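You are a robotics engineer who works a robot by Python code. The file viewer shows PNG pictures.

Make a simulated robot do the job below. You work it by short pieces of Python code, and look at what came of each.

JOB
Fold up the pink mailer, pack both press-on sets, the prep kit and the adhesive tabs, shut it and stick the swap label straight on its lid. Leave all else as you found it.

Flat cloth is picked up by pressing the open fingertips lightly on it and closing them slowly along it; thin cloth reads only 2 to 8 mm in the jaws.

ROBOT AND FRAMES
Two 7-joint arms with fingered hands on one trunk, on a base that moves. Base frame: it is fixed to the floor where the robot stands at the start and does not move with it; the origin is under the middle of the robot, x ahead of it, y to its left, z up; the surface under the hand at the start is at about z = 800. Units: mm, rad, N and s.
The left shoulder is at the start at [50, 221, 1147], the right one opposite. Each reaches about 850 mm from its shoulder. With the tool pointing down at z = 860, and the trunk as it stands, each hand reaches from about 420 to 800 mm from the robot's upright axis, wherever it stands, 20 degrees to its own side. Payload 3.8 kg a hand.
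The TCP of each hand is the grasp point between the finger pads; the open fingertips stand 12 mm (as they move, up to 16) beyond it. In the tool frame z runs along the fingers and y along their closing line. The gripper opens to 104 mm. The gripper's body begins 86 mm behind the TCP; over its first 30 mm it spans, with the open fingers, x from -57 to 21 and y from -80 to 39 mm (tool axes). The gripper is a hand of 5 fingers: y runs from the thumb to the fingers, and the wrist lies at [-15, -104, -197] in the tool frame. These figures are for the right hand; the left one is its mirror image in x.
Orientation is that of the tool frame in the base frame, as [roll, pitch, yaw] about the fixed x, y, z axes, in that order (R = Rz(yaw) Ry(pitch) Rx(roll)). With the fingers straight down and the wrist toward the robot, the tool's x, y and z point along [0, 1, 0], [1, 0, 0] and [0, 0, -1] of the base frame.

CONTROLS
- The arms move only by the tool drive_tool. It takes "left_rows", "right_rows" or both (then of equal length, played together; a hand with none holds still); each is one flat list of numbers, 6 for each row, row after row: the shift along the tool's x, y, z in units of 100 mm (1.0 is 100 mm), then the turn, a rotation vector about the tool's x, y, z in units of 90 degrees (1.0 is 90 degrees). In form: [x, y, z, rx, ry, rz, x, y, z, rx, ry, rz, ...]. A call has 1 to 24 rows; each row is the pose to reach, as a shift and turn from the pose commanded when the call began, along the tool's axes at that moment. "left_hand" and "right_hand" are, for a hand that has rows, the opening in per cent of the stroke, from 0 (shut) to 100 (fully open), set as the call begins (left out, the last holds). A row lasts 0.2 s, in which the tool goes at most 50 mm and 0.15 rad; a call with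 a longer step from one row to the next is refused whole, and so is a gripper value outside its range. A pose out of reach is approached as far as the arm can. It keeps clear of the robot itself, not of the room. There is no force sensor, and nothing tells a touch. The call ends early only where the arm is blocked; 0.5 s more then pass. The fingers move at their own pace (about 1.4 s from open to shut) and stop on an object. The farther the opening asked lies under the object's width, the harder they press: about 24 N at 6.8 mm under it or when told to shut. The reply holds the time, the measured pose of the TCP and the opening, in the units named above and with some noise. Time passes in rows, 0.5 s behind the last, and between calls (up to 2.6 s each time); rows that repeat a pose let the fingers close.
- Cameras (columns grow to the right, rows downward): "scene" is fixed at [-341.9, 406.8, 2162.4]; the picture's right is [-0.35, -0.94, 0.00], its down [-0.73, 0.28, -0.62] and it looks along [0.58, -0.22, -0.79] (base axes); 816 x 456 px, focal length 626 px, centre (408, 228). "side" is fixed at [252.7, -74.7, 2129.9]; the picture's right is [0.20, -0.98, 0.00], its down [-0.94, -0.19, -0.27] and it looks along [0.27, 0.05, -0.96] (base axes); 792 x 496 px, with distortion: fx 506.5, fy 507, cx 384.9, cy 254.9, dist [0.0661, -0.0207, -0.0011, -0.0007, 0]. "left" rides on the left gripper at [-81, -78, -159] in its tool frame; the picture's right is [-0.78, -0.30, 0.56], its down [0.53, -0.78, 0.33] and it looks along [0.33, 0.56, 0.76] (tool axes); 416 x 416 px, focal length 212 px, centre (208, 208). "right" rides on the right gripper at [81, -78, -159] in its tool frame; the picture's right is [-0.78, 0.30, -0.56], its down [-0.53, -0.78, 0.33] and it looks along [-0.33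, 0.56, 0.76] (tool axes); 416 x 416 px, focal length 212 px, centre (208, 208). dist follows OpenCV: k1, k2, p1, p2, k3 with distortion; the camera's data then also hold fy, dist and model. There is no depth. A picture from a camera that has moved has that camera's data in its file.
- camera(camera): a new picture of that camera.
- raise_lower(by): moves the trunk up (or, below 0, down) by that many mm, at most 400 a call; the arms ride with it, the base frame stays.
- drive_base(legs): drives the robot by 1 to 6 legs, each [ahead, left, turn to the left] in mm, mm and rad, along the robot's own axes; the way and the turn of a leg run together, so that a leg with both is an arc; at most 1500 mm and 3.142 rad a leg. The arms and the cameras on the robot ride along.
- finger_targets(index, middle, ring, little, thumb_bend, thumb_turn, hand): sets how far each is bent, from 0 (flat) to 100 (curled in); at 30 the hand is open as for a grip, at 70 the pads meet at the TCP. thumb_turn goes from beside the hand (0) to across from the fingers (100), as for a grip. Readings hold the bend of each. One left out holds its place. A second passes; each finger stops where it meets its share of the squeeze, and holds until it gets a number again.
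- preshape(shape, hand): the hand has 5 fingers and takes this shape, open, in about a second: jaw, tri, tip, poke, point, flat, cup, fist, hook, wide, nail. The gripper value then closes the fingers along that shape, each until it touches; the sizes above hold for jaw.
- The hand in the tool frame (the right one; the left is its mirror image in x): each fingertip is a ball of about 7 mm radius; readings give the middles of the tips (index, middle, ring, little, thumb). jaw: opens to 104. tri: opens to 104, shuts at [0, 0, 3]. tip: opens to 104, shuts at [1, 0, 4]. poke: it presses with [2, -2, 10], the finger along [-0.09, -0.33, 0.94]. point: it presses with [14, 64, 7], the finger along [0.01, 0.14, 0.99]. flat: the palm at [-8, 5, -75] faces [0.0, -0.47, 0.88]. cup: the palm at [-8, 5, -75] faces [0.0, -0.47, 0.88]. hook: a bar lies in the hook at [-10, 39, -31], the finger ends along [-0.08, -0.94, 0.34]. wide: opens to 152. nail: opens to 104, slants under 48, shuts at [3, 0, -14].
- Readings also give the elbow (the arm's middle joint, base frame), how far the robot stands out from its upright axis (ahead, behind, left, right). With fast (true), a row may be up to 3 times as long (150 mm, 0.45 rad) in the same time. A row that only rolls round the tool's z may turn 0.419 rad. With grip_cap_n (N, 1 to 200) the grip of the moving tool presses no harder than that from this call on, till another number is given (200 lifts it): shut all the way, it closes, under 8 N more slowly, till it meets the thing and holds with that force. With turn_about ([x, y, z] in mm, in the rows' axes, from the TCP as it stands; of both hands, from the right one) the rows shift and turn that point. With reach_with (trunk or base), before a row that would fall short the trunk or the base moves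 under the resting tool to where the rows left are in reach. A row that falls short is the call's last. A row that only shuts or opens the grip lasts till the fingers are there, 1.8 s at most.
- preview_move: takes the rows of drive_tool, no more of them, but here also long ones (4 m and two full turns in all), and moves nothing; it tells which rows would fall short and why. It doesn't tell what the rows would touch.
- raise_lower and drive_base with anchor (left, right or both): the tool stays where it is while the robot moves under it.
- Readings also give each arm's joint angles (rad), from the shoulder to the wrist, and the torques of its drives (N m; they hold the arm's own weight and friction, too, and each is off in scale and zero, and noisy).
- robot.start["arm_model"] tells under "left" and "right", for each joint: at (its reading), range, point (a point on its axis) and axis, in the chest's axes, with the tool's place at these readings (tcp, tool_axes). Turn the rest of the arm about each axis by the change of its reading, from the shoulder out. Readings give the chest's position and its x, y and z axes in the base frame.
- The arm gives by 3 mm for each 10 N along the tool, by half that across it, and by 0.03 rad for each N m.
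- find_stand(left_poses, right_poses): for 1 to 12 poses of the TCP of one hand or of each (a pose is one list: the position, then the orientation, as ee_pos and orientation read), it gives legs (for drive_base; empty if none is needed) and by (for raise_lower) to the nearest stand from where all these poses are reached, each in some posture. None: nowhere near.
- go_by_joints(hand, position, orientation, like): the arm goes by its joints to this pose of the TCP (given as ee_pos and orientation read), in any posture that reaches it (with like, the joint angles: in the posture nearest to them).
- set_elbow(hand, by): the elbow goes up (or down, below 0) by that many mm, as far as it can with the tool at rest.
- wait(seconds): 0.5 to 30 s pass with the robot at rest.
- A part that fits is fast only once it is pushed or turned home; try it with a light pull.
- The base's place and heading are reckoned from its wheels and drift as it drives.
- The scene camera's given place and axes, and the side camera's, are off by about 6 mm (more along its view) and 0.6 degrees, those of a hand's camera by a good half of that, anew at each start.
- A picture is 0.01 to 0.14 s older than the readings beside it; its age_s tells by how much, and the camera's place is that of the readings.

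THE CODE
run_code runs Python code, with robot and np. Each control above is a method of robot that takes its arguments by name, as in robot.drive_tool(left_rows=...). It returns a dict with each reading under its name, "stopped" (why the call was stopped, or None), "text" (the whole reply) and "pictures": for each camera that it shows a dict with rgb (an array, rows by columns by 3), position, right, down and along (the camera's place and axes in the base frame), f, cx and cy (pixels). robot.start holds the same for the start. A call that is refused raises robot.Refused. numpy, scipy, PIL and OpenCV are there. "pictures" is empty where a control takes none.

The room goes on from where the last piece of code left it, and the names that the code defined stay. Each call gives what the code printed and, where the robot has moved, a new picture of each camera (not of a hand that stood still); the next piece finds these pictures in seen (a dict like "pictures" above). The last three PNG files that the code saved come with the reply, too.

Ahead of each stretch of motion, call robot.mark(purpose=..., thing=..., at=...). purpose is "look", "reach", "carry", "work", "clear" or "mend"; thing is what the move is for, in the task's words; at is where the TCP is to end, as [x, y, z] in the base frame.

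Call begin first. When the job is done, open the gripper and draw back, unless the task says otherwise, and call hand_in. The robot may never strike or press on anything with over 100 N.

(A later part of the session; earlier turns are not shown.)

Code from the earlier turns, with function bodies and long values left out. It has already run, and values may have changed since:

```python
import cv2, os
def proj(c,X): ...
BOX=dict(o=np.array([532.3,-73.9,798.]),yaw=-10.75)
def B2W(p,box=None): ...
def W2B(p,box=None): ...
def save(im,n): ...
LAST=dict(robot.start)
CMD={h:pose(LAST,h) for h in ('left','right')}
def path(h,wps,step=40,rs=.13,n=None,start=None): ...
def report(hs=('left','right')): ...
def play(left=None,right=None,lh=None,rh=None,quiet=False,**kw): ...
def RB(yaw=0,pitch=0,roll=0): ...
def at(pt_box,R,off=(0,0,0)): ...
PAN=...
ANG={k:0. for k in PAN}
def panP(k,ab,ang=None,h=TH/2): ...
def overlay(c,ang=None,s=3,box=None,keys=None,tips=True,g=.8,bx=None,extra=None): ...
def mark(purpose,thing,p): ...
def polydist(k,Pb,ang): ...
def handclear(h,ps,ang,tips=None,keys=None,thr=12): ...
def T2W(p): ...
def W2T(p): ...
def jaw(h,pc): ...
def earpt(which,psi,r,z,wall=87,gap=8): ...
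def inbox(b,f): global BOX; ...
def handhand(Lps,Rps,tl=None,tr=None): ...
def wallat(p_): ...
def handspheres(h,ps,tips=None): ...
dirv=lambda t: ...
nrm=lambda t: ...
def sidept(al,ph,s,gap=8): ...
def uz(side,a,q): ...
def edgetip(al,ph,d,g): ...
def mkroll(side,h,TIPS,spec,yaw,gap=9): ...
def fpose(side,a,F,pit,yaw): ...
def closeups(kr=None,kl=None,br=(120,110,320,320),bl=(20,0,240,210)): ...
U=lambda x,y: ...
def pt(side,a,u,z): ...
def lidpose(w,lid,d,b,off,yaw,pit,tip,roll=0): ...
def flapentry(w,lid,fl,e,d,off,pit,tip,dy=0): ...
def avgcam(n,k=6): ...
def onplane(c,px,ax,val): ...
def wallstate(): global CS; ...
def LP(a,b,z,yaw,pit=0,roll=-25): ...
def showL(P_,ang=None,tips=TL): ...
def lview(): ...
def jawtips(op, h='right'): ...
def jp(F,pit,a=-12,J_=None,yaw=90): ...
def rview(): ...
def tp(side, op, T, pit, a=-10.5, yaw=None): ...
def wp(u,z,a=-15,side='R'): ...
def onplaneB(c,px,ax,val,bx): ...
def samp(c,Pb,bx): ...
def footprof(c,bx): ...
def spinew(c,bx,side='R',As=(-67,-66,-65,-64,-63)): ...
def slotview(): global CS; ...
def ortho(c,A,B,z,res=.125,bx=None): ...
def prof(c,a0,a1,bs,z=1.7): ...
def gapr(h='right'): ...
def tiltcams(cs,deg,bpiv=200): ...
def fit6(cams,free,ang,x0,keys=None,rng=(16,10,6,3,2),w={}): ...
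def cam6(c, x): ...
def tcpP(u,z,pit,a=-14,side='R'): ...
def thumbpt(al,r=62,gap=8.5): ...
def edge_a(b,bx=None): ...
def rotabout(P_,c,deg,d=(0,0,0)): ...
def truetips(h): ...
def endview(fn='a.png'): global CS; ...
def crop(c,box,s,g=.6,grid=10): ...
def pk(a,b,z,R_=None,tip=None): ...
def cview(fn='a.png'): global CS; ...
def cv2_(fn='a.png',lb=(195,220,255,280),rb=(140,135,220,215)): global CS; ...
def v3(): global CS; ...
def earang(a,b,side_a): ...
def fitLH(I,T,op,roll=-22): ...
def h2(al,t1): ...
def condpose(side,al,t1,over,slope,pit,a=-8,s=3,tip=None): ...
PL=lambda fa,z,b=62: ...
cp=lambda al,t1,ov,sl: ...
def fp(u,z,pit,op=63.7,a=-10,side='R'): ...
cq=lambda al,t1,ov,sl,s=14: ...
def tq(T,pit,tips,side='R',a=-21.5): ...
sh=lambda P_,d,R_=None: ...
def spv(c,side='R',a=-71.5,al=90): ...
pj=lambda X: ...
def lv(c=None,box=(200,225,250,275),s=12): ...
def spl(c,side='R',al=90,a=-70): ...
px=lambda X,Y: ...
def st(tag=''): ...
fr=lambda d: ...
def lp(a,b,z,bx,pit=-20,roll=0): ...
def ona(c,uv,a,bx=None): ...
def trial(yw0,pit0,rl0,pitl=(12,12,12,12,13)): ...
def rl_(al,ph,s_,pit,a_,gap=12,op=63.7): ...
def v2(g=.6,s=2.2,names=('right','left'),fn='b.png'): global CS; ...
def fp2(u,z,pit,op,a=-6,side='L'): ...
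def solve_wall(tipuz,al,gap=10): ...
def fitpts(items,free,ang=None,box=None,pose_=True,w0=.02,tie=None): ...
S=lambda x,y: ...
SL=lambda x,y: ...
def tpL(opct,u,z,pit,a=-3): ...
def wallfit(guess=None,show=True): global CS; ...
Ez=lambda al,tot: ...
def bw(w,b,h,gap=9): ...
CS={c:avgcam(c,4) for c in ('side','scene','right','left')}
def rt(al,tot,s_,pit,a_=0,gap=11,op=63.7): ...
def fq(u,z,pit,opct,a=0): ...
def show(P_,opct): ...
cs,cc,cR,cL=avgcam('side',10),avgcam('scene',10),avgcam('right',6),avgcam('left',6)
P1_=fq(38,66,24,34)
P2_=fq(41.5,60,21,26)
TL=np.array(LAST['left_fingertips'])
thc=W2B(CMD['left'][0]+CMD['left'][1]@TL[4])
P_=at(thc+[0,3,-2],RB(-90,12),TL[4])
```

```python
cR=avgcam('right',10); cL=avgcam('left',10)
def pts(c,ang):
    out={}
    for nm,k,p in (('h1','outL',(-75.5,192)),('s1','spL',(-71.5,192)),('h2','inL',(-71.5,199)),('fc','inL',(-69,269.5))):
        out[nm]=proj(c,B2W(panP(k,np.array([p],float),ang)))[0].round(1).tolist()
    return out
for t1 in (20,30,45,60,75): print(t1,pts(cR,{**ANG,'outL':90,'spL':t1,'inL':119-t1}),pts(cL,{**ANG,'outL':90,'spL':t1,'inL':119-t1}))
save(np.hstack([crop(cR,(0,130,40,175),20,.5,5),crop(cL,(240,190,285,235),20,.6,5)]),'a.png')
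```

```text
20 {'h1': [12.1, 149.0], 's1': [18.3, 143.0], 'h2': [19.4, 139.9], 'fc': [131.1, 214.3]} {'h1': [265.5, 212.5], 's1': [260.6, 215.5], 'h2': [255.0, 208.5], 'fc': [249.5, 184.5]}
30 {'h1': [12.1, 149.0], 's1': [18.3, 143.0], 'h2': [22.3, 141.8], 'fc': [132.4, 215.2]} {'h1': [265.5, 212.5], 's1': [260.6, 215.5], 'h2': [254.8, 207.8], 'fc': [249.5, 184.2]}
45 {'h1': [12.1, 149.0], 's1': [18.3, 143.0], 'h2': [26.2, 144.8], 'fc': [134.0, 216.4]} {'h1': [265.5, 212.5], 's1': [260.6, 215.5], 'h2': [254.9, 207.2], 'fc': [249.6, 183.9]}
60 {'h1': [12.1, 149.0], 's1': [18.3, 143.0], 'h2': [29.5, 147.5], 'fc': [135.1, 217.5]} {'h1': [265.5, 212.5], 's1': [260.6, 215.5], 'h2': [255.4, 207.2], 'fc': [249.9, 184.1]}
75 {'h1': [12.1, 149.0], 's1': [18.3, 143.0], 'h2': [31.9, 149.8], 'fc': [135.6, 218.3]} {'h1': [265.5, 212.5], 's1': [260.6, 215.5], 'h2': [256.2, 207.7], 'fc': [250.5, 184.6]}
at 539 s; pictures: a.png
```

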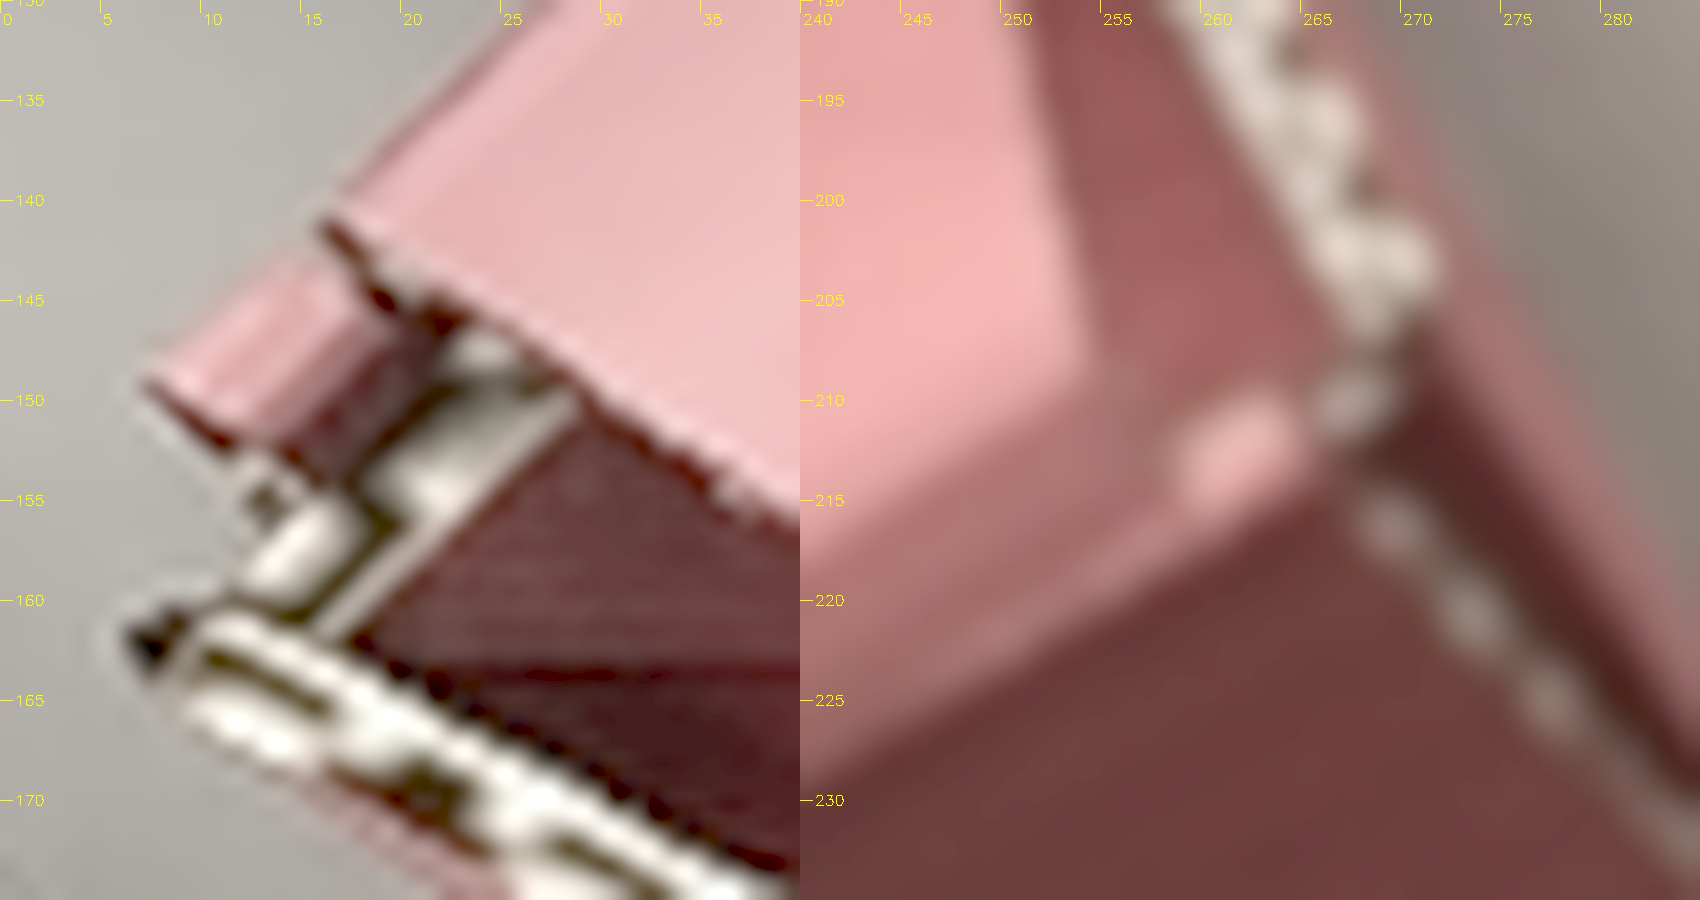

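```python
def fing(al,t1,tot,s_,gap=9.5):
    return np.array([0,1.])+73.5*dirv(al)+6.8*dirv(al+t1)+s_*dirv(tot)+gap*nrm(tot)
q=fing(84,32,172,54); print(q)
W=[fq(55,74,20,47),fq(52,88,30,47),fq(q[0],q[1],35,47)]
for P_ in W: show(P_,47)
mark('mend','left inner wall',W[-1])
r=play(left=path('left',W,step=8,rs=.08),lh=47)
v2(); ANG.update(outL=84,spL=32,inL=56)
save(np.hstack([overlay(CS[c],s=2.2,keys=['outL','spL','inL','feL','beL','back','lid'],g=.65) for c in ('right','left')]),'a.png')
```

```text
[47.450413   97.13205293]
F 55.0 74.0 T -27.5 45.0
F 52.0 88.0 T -24.2 45.1
F 47.5 97.1 T -24.7 47.8
["left joints allow a turn about the tool's z of: [2.269, -0.524]"]
left box [-14.4 109.9  74.2] err(box ax) [-3.4  1.1 -1.4] rot [ 0.2  0.2 -0.4] open 71.7 q [ 0.9   0.83 -0.99  1.62  2.24 -0.88 -1.35] tq [12.19, 3.37, 5.01, 4.45, 0.63, 0.05, 0.28]
   tips box [[-20.4, 71.9, 95.4], [-4.3, 72.5, 95.5], [12.8, 73.9, 98.8], [27.4, 81.0, 110.2], [-13.8, 145.2, 46.5]] bend [42.0, 43.0, 43.0, 43.0, 42.0, 99.0]
at 541 s; pictures: scene, left, side, b.png, a.png
```

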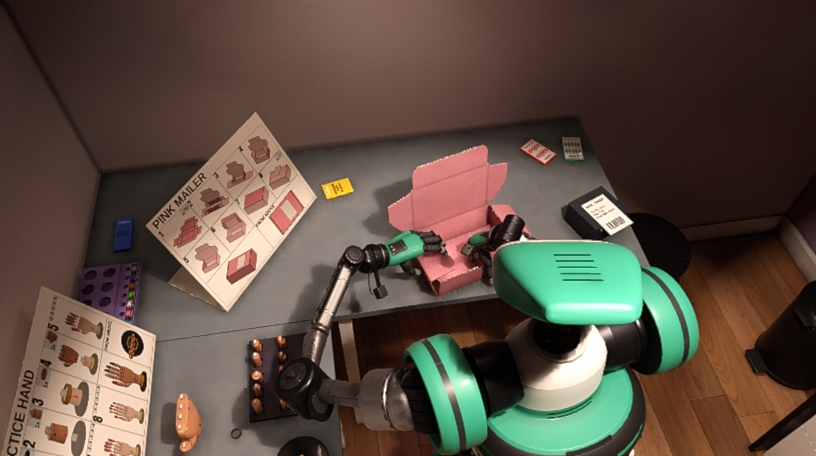

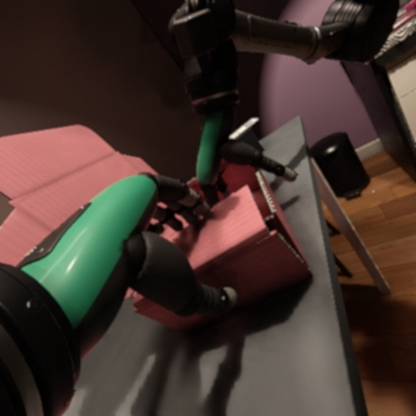

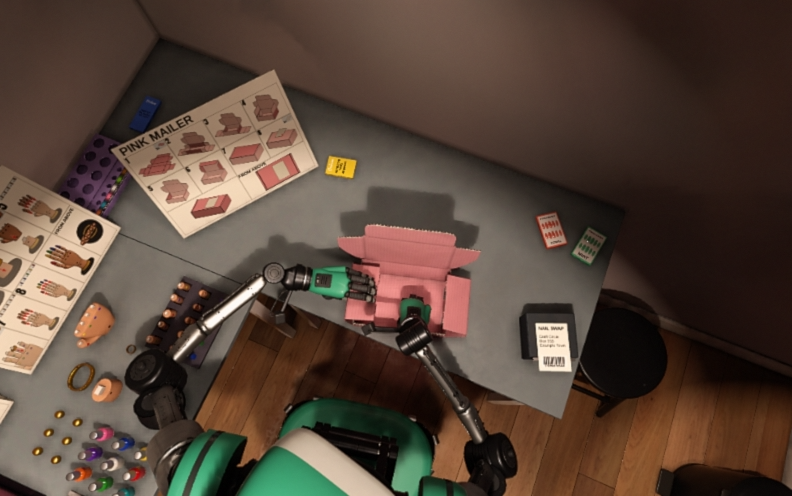

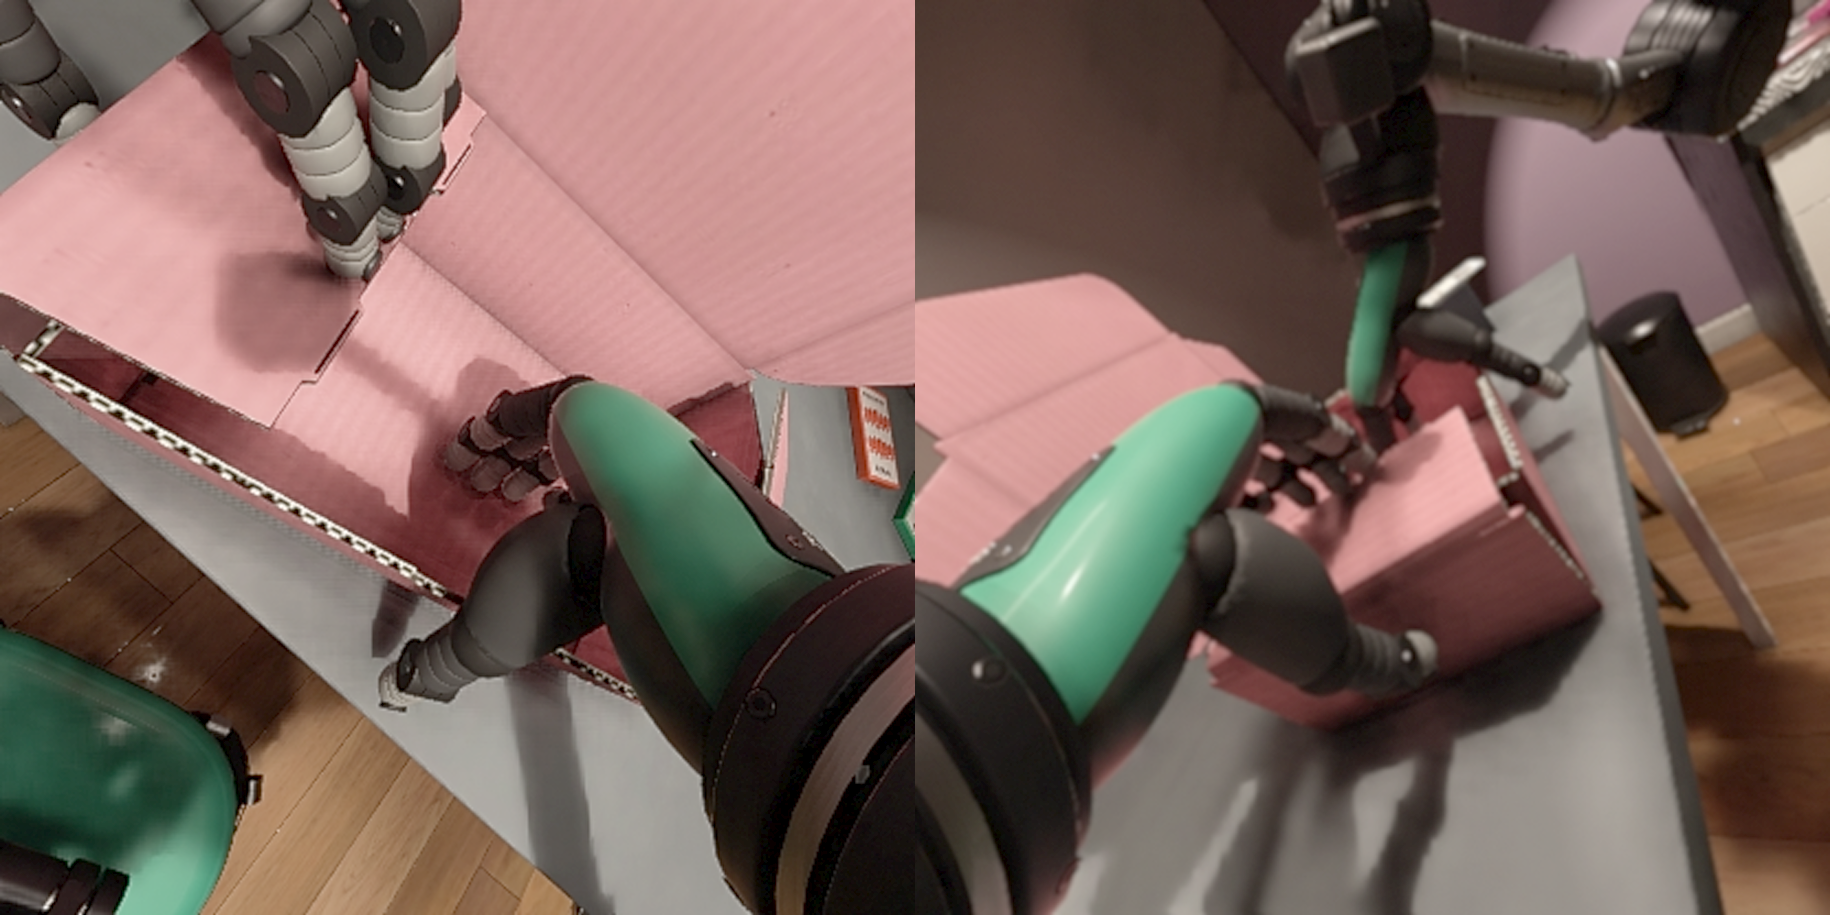

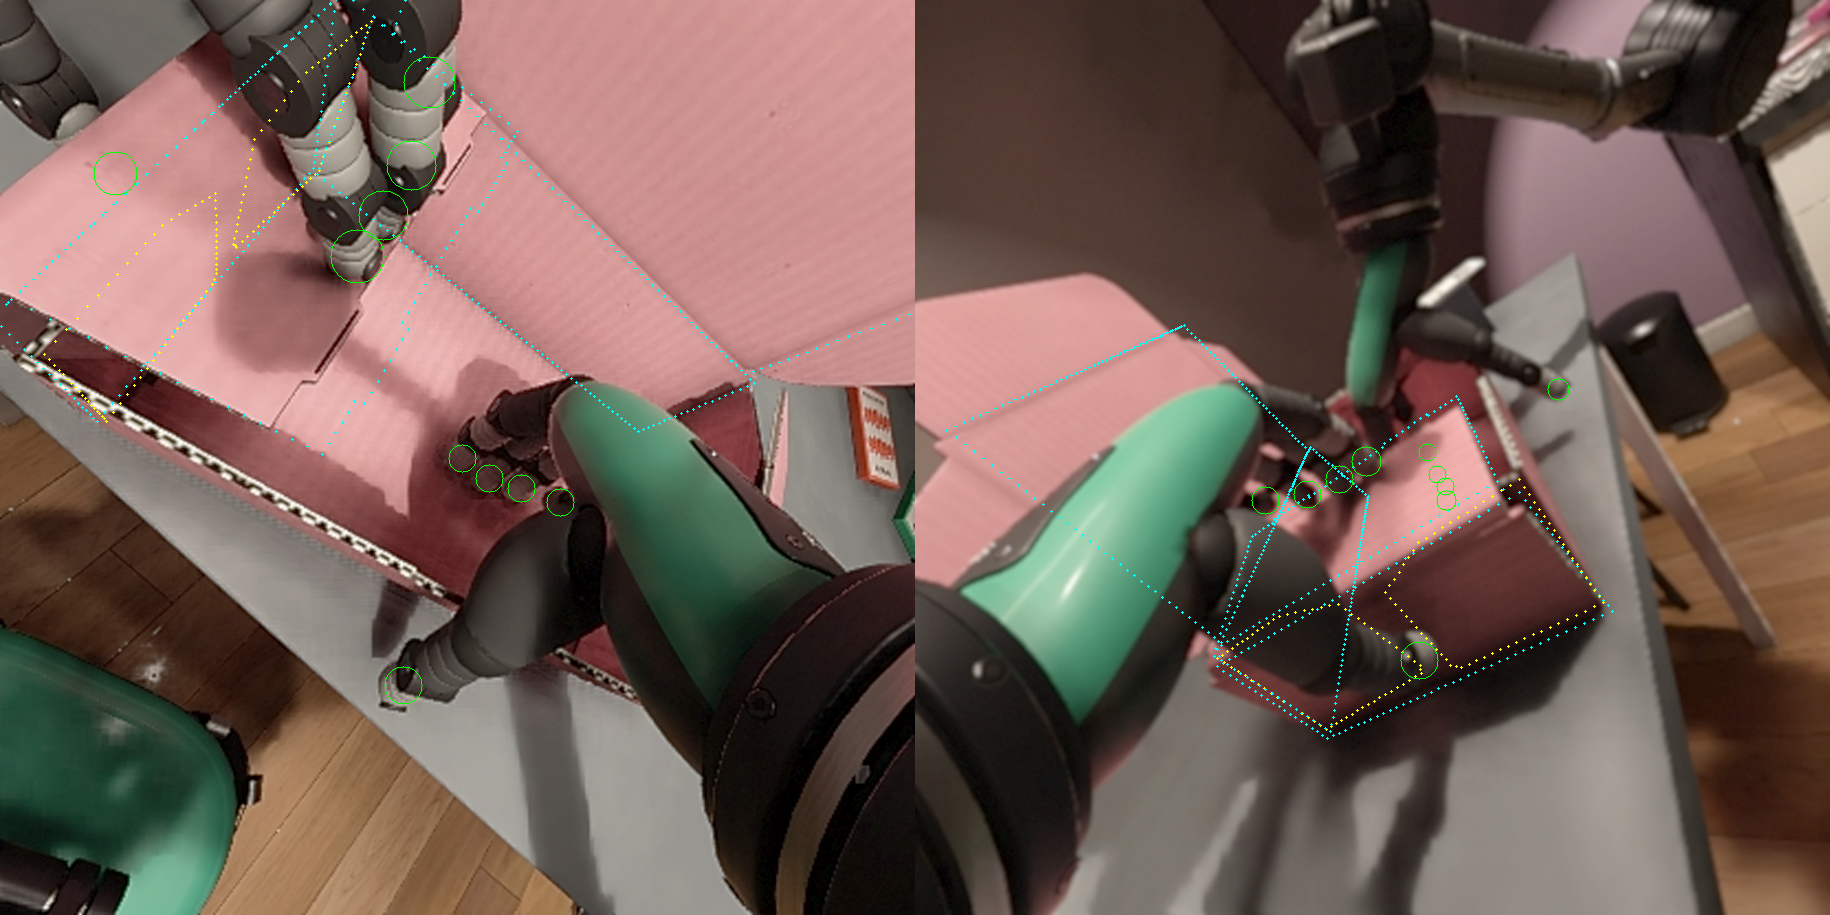

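```python
import inspect
print(ANG); print(BOX)
v2()
report(['left','right'])
```

```text
{'base': 0, 'front': 88, 'back': 82, 'lid': 5.5, 'tuck': np.float64(-1.9130793452677357), 'feL': 88, 'beL': 88, 'outL': 84, 'spL': 32, 'inL': 56, 'flL': np.float64(-1.8055765870125329), 'feR': 82, 'beR': 80, 'outR': 55, 'spR': 52, 'inR': 55, 'flR': np.float64(-8.080025423332216)}
{'o': array([510. , -64.8, 798. ]), 'yaw': 4.8}
left box [-14.4 109.9  74.2] err(box ax) [-3.4  1.1 -1.4] rot [ 0.2  0.2 -0.4] open 71.7 q [ 0.9   0.83 -0.99  1.62  2.24 -0.88 -1.35] tq [12.19, 3.37, 5.01, 4.45, 0.63, 0.05, 0.28]
   tips box [[-20.4, 71.9, 95.4], [-4.3, 72.5, 95.5], [12.8, 73.9, 98.8], [27.4, 81.0, 110.2], [-13.8, 145.2, 46.5]] bend [42.0, 43.0, 43.0, 43.0, 42.0, 99.0]
right box [-58.6 -15.3  25.8] err(box ax) [3.2 0.8 6. ] rot [ 1.3 -2.1  0.3] open 85.3 q [ 0.56  0.43 -0.65  2.04  0.37 -1.71  0.71] tq [1.74, 2.49, 0.15, -0.51, 0.97, -1.18, -0.09]
   tips box [[-14.3, -9.5, 12.2], [-15.6, -26.5, 12.6], [-12.1, -43.2, 15.7], [-13.1, -57.6, 28.9], [-111.6, -17.7, 33.0]] bend [40.0, 41.0, 39.0, 43.0, 33.0, 100.0]
at 541 s; pictures: b.png
```

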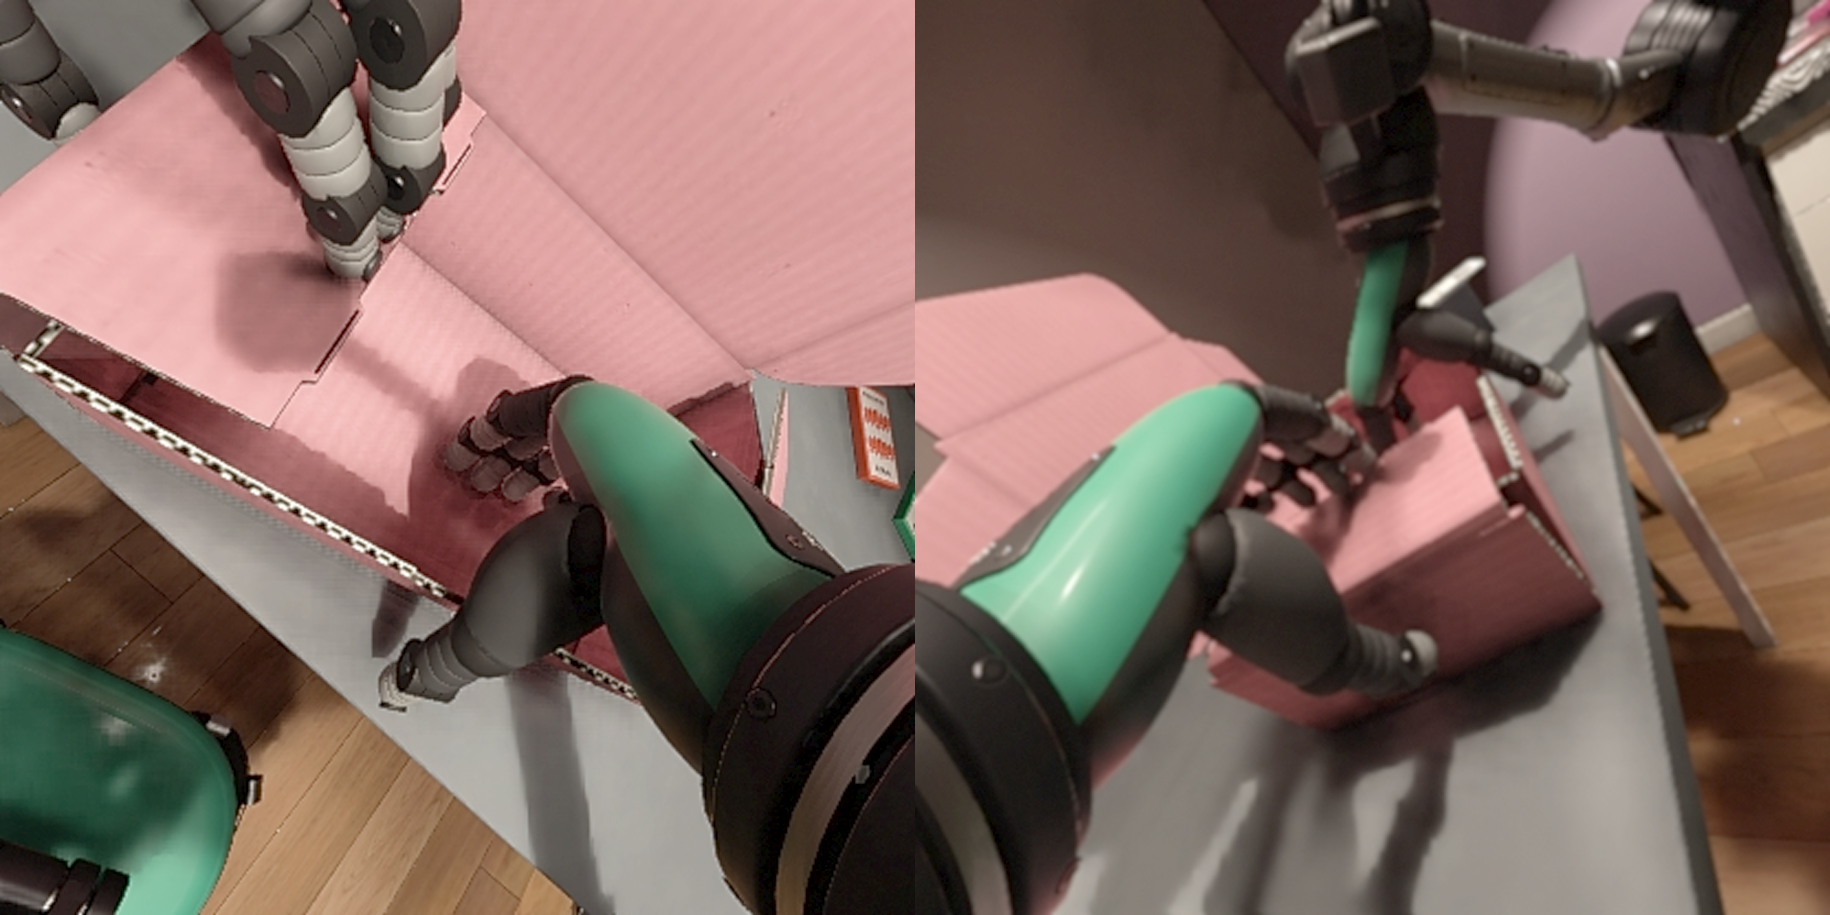

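```python
c=CS['side']; u=proj(c,B2W(np.array([[0,0,50.]])))[0]; print(u)
x0,y0=int(u[0])-110,int(u[1])-110
a=crop(c,(x0,y0,x0+220,y0+190),4.2,.7,20)
c2=CS['scene']; u=proj(c2,B2W(np.array([[0,0,50.]])))[0]; print(u)
x0,y0=int(u[0])-110,int(u[1])-110
b=crop(c2,(x0,y0,x0+220,y0+190),4.2,.7,20)
save(np.hstack([a,b]),'a.png')
save(np.vstack([cv2.resize(CS['side']['rgb'],None,fx=1.6,fy=1.6)[:, :1260],cv2.resize(CS['scene']['rgb'],None,fx=1.6,fy=1.6)[:, :1260]]),'c.png')
print(PAN)
```

```text
[402.14015365 298.70197222]
[465.51203122 247.11003186]
{'base': (None, None, None, [(-74.2, -118.5), (74.2, -118.5), (74.2, 118.5), (-74.2, 118.5)]), 'front': ('base', (-74.2, 0), (0, 1), [(-74.2, -115.5), (-147.5, -115.5), (-147.5, 115.5), (-74.2, 115.5)]), 'back': ('base', (74.2, 0), (0, -1), [(74.2, -115.5), (146.8, -115.5), (146.8, 115.5), (74.2, 115.5)]), 'lid': ('back', (146.8, 0), (0, -1), [(146.8, -107.5), (290.7, -107.5), (290.7, 107.5), (146.8, 107.5)]), 'tuck': ('lid', (290.7, 0), (0, -1), [(290.7, -103), (342, -103), (354, -98), (359.5, -86), (359.5, 86), (354, 98), (342, 103), (290.7, 103)]), 'feL': ('front', (0, 115.5), (1, 0), [(-77, 115.5), (-77, 182), (-81, 185), (-130.5, 185), (-143, 160), (-145.5, 115.5)]), 'beL': ('back', (0, 115.5), (1, 0), [(77, 115.5), (77, 182), (81, 185), (130, 185), (142.5, 160), (145, 115.5)]), 'outL': ('base', (0, 118.5), (1, 0), [(-75.5, 118.5), (-75.5, 192), (75.5, 192), (75.5, 118.5)]), 'spL': ('outL', (0, 192), (1, 0), [(-71.5, 192), (-71.5, 199), (71.5, 199), (71.5, 192)]), 'inL': ('spL', (0, 199), (1, 0), [(-71.5, 199), (-69, 269.5), (-53, 269.5), (-52, 272), (-26, 272), (-25, 269.5), (25, 269.5), (26, 272), (52, 272), (53, 269.5), (69, 269.5), (71.5, 199)]), 'flL': ('lid', (0, 107.5), (1, 0), [(149.5, 107.5), (151, 120), (159, 136),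 (176, 151), (211, 171.5), (263, 171.5), (285, 107.5)]), 'feR': ('front', (0, -115.5), (-1, 0), [(-77, -115.5), (-77, -182), (-81, -185), (-130.5, -185), (-143, -160), (-145.5, -115.5)]), 'beR': ('back', (0, -115.5), (-1, 0), [(77, -115.5), (77, -182), (81, -185), (130, -185), (142.5, -160), (145, -115.5)]), 'outR': ('base', (0, -118.5), (-1, 0), [(-75.5, -118.5), (-75.5, -192), (75.5, -192), (75.5, -118.5)]), 'spR': ('outR', (0, -192), (-1, 0), [(-71.5, -192), (-71.5, -199), (71.5, -199), (71.5, -192)]), 'inR': ('spR', (0, -199), (-1, 0), [(-71.5, -199), (-69, -269.5), (-53, -269.5), (-52, -272), (-26, -272), (-25, -269.5), (25, -269.5), (26, -272), (52, -272), (53, -269.5), (69, -269.5), (71.5, -199)]), 'flR': ('lid', (0, -107.5), (-1, 0), [(149.5, -107.5), (151, -120), (159, -136), (176, -151), (211, -171.5), (263, -171.5), (285, -107.5)])}
at 541 s; pictures: a.png, c.png
```

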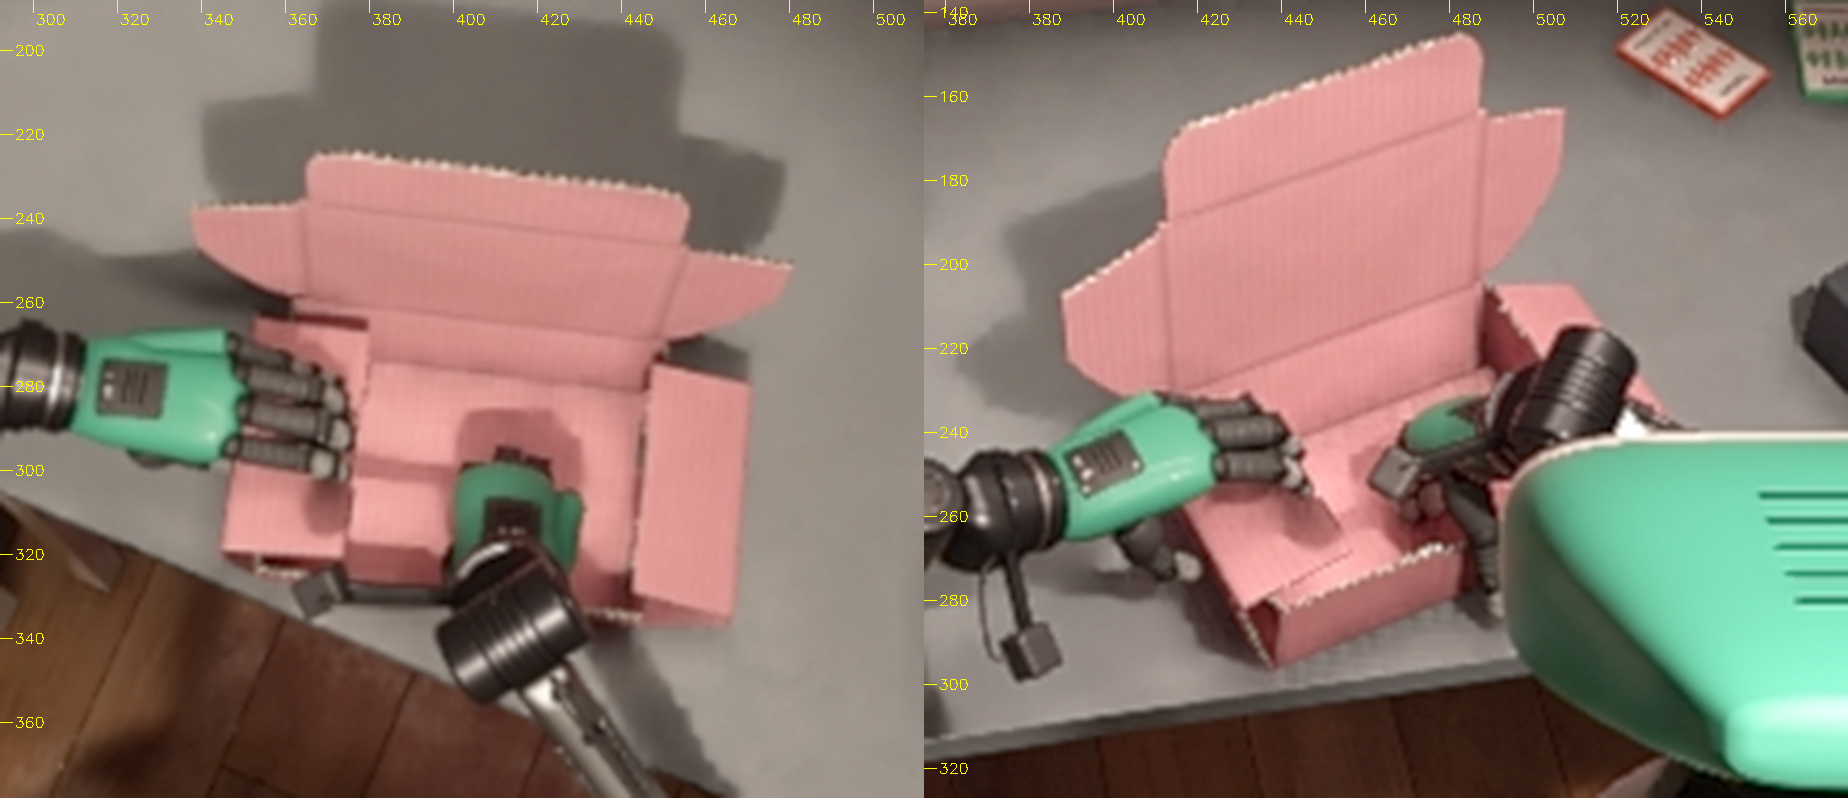

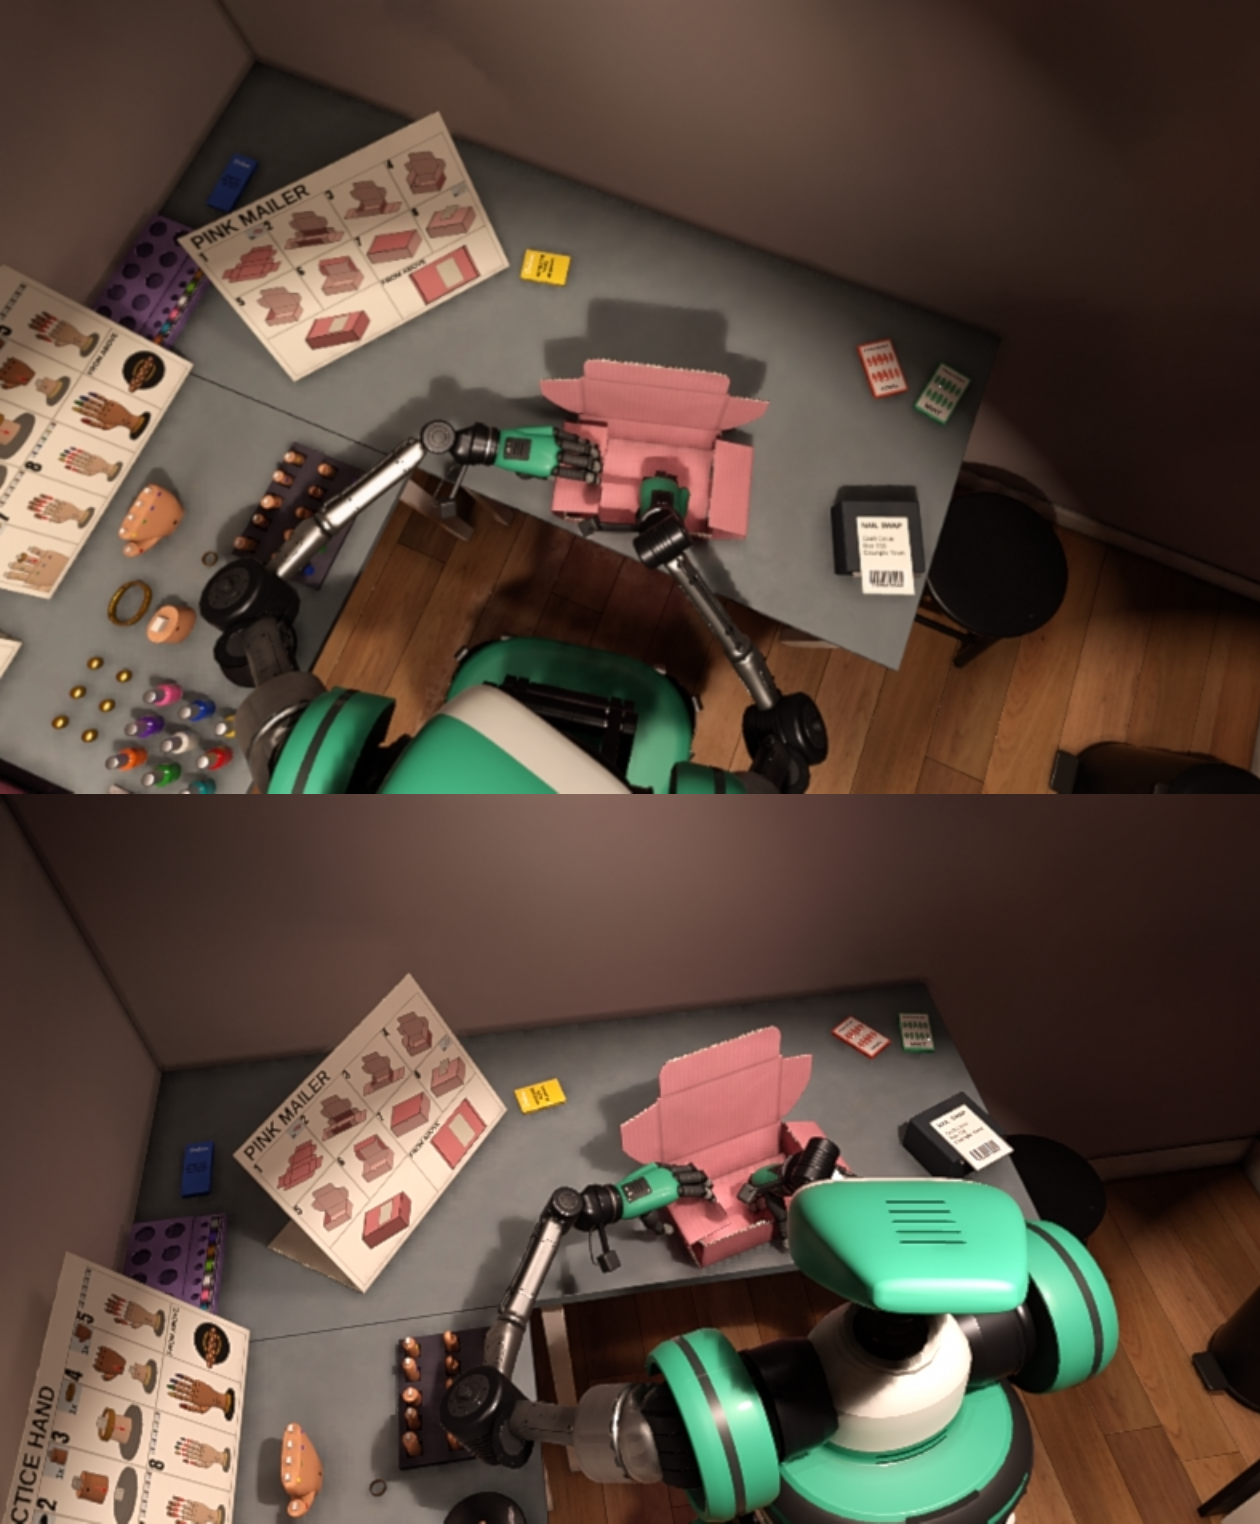

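```python
print(W2B(CMD['left'][0]))
K=[(80,35,186,64,30,44),(84,38,203,63,24,44),(86.5,43,219,62,16,37),(88,46,232,61,8,29)]
Ps=[]
for al,t1,tot,s_,pit,op in K:
    u,z=fing(al,t1,tot,s_); P=fq(u,z,pit,op,-3); Ps.append(P); print(W2B(P[0]).round(1),end=' '); show(P,op)
mark('work','left inner wall of the mailer',Ps[1])
play(left=path('left',Ps[:2],step=5,rs=.04),lh=44)
v2()
```

```text
[-11.         108.7476441   75.61868753]
[-14.  101.2  65.3] F 54.8 82.3 T -17.5 41.7
[-14.   99.9  51. ] F 57.6 64.0 T -18.5 31.2
[-14.   99.8  42. ] F 54.0 48.0 T -15.7 29.0
[-14.  101.1  37. ] F 47.2 37.1 T -12.4 29.8
["left joints allow a turn about the tool's z of: [2.269, -0.524]"]
left box [-16.3 101.2  49.7] err(box ax) [-2.3  1.3 -1.3] rot [ 0.  -0.2 -0.3] open 67.3 q [ 1.02  0.8  -1.12  1.64  2.02 -0.85 -1.14] tq [11.31, 4.19, 4.38, 4.32, 0.31, 0.07, 0.24]
   tips box [[-22.7, 61.8, 62.1], [-5.9, 60.6, 63.0], [11.0, 63.9, 66.2], [25.8, 66.8, 78.8], [-15.8, 138.8, 29.6]] bend [44.0, 43.0, 44.0, 44.0, 45.0, 99.0]
at 543 s; pictures: scene, left, side, b.png
```

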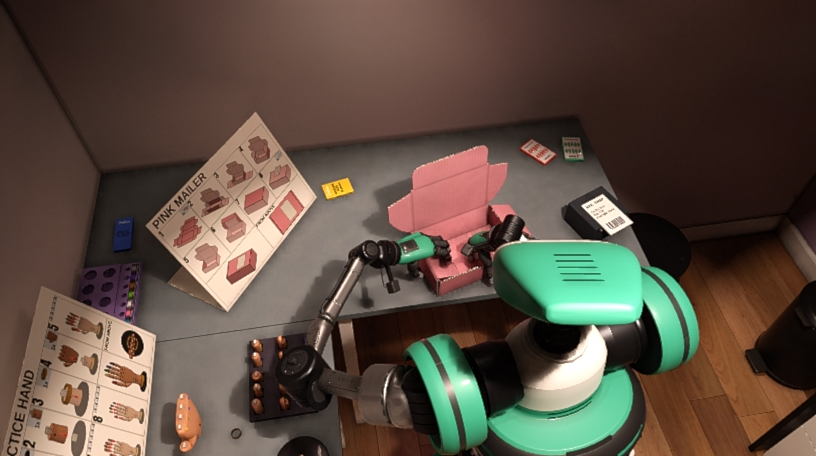

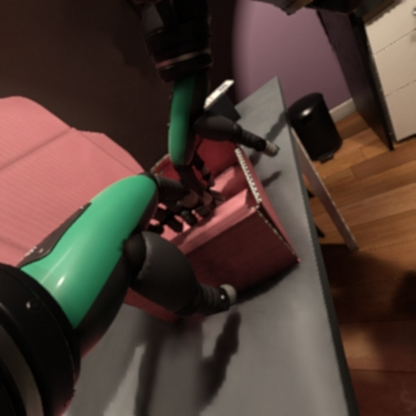

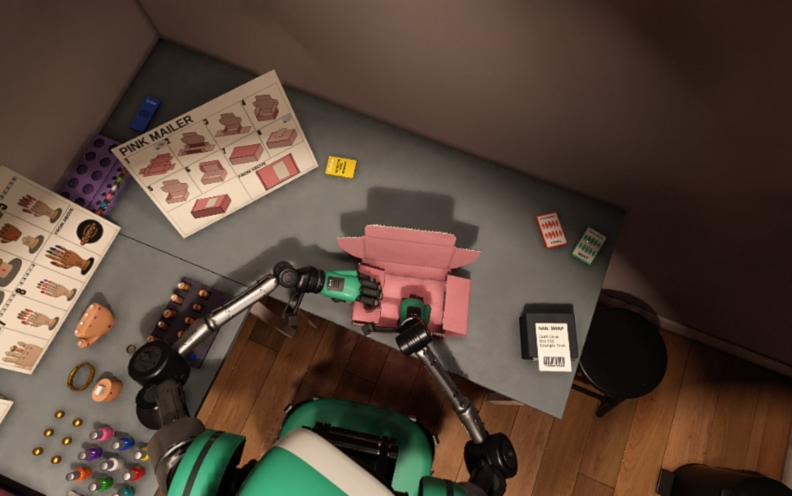

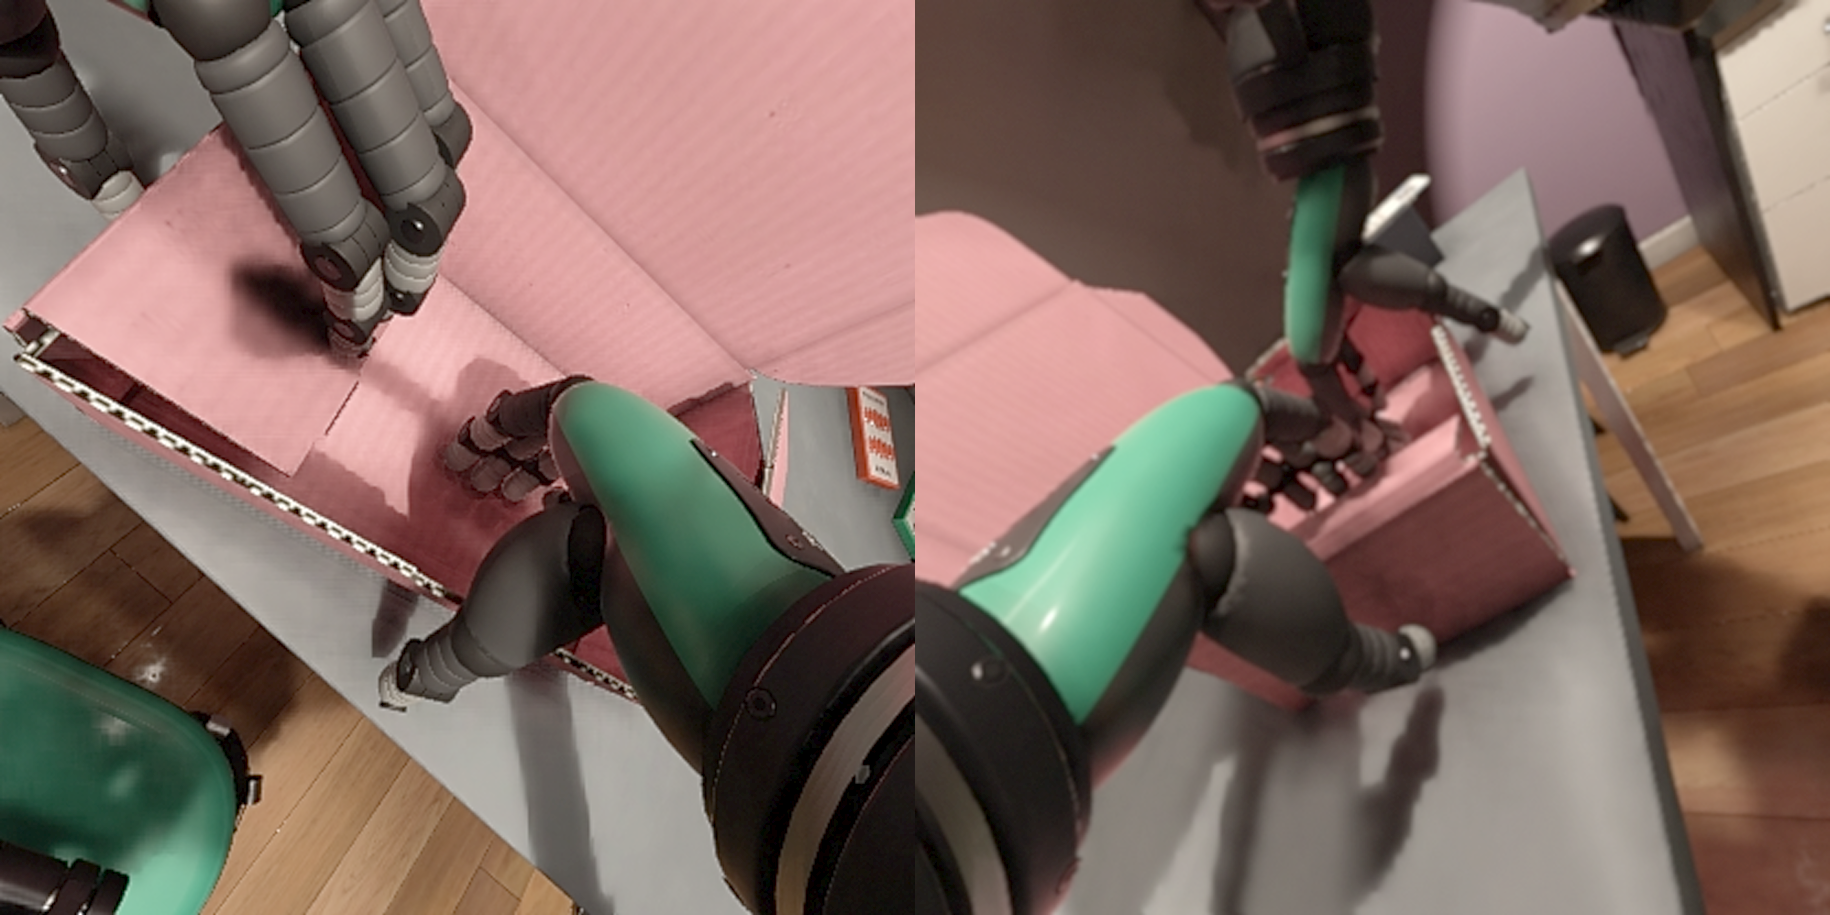

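```python
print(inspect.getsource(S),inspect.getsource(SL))
it=[(CS['right'],'inL',(-69,269.5),S(293,473)),(CS['right'],'inL',(-71.5,199),S(23,311)),(CS['right'],'outL',(-75.5,192),S(7,327)),
    (CS['left'],'outL',(-75.5,192),SL(1484,456)),(CS['left'],'outL',(-75.5,118.5),SL(1573,575)),(CS['left'],'inL',(-69,269.5),SL(1456,418))]
b_,a_=fitpts(it,['outL','spL','inL'],ang={**ANG,'outL':84,'spL':38,'inL':81},pose_=False)
save(np.hstack([overlay(CS[c],a_,s=2.2,keys=['outL','spL','inL','front','feL']) for c in ('right','left')]),'a.png')
```

```text
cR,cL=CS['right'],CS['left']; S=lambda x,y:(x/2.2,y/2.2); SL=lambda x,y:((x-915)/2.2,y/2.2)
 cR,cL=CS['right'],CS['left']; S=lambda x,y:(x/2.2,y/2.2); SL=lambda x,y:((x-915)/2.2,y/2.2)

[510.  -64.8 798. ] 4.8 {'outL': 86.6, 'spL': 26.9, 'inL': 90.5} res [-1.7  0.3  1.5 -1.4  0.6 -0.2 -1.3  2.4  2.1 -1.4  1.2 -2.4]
at 543 s; pictures: a.png
```

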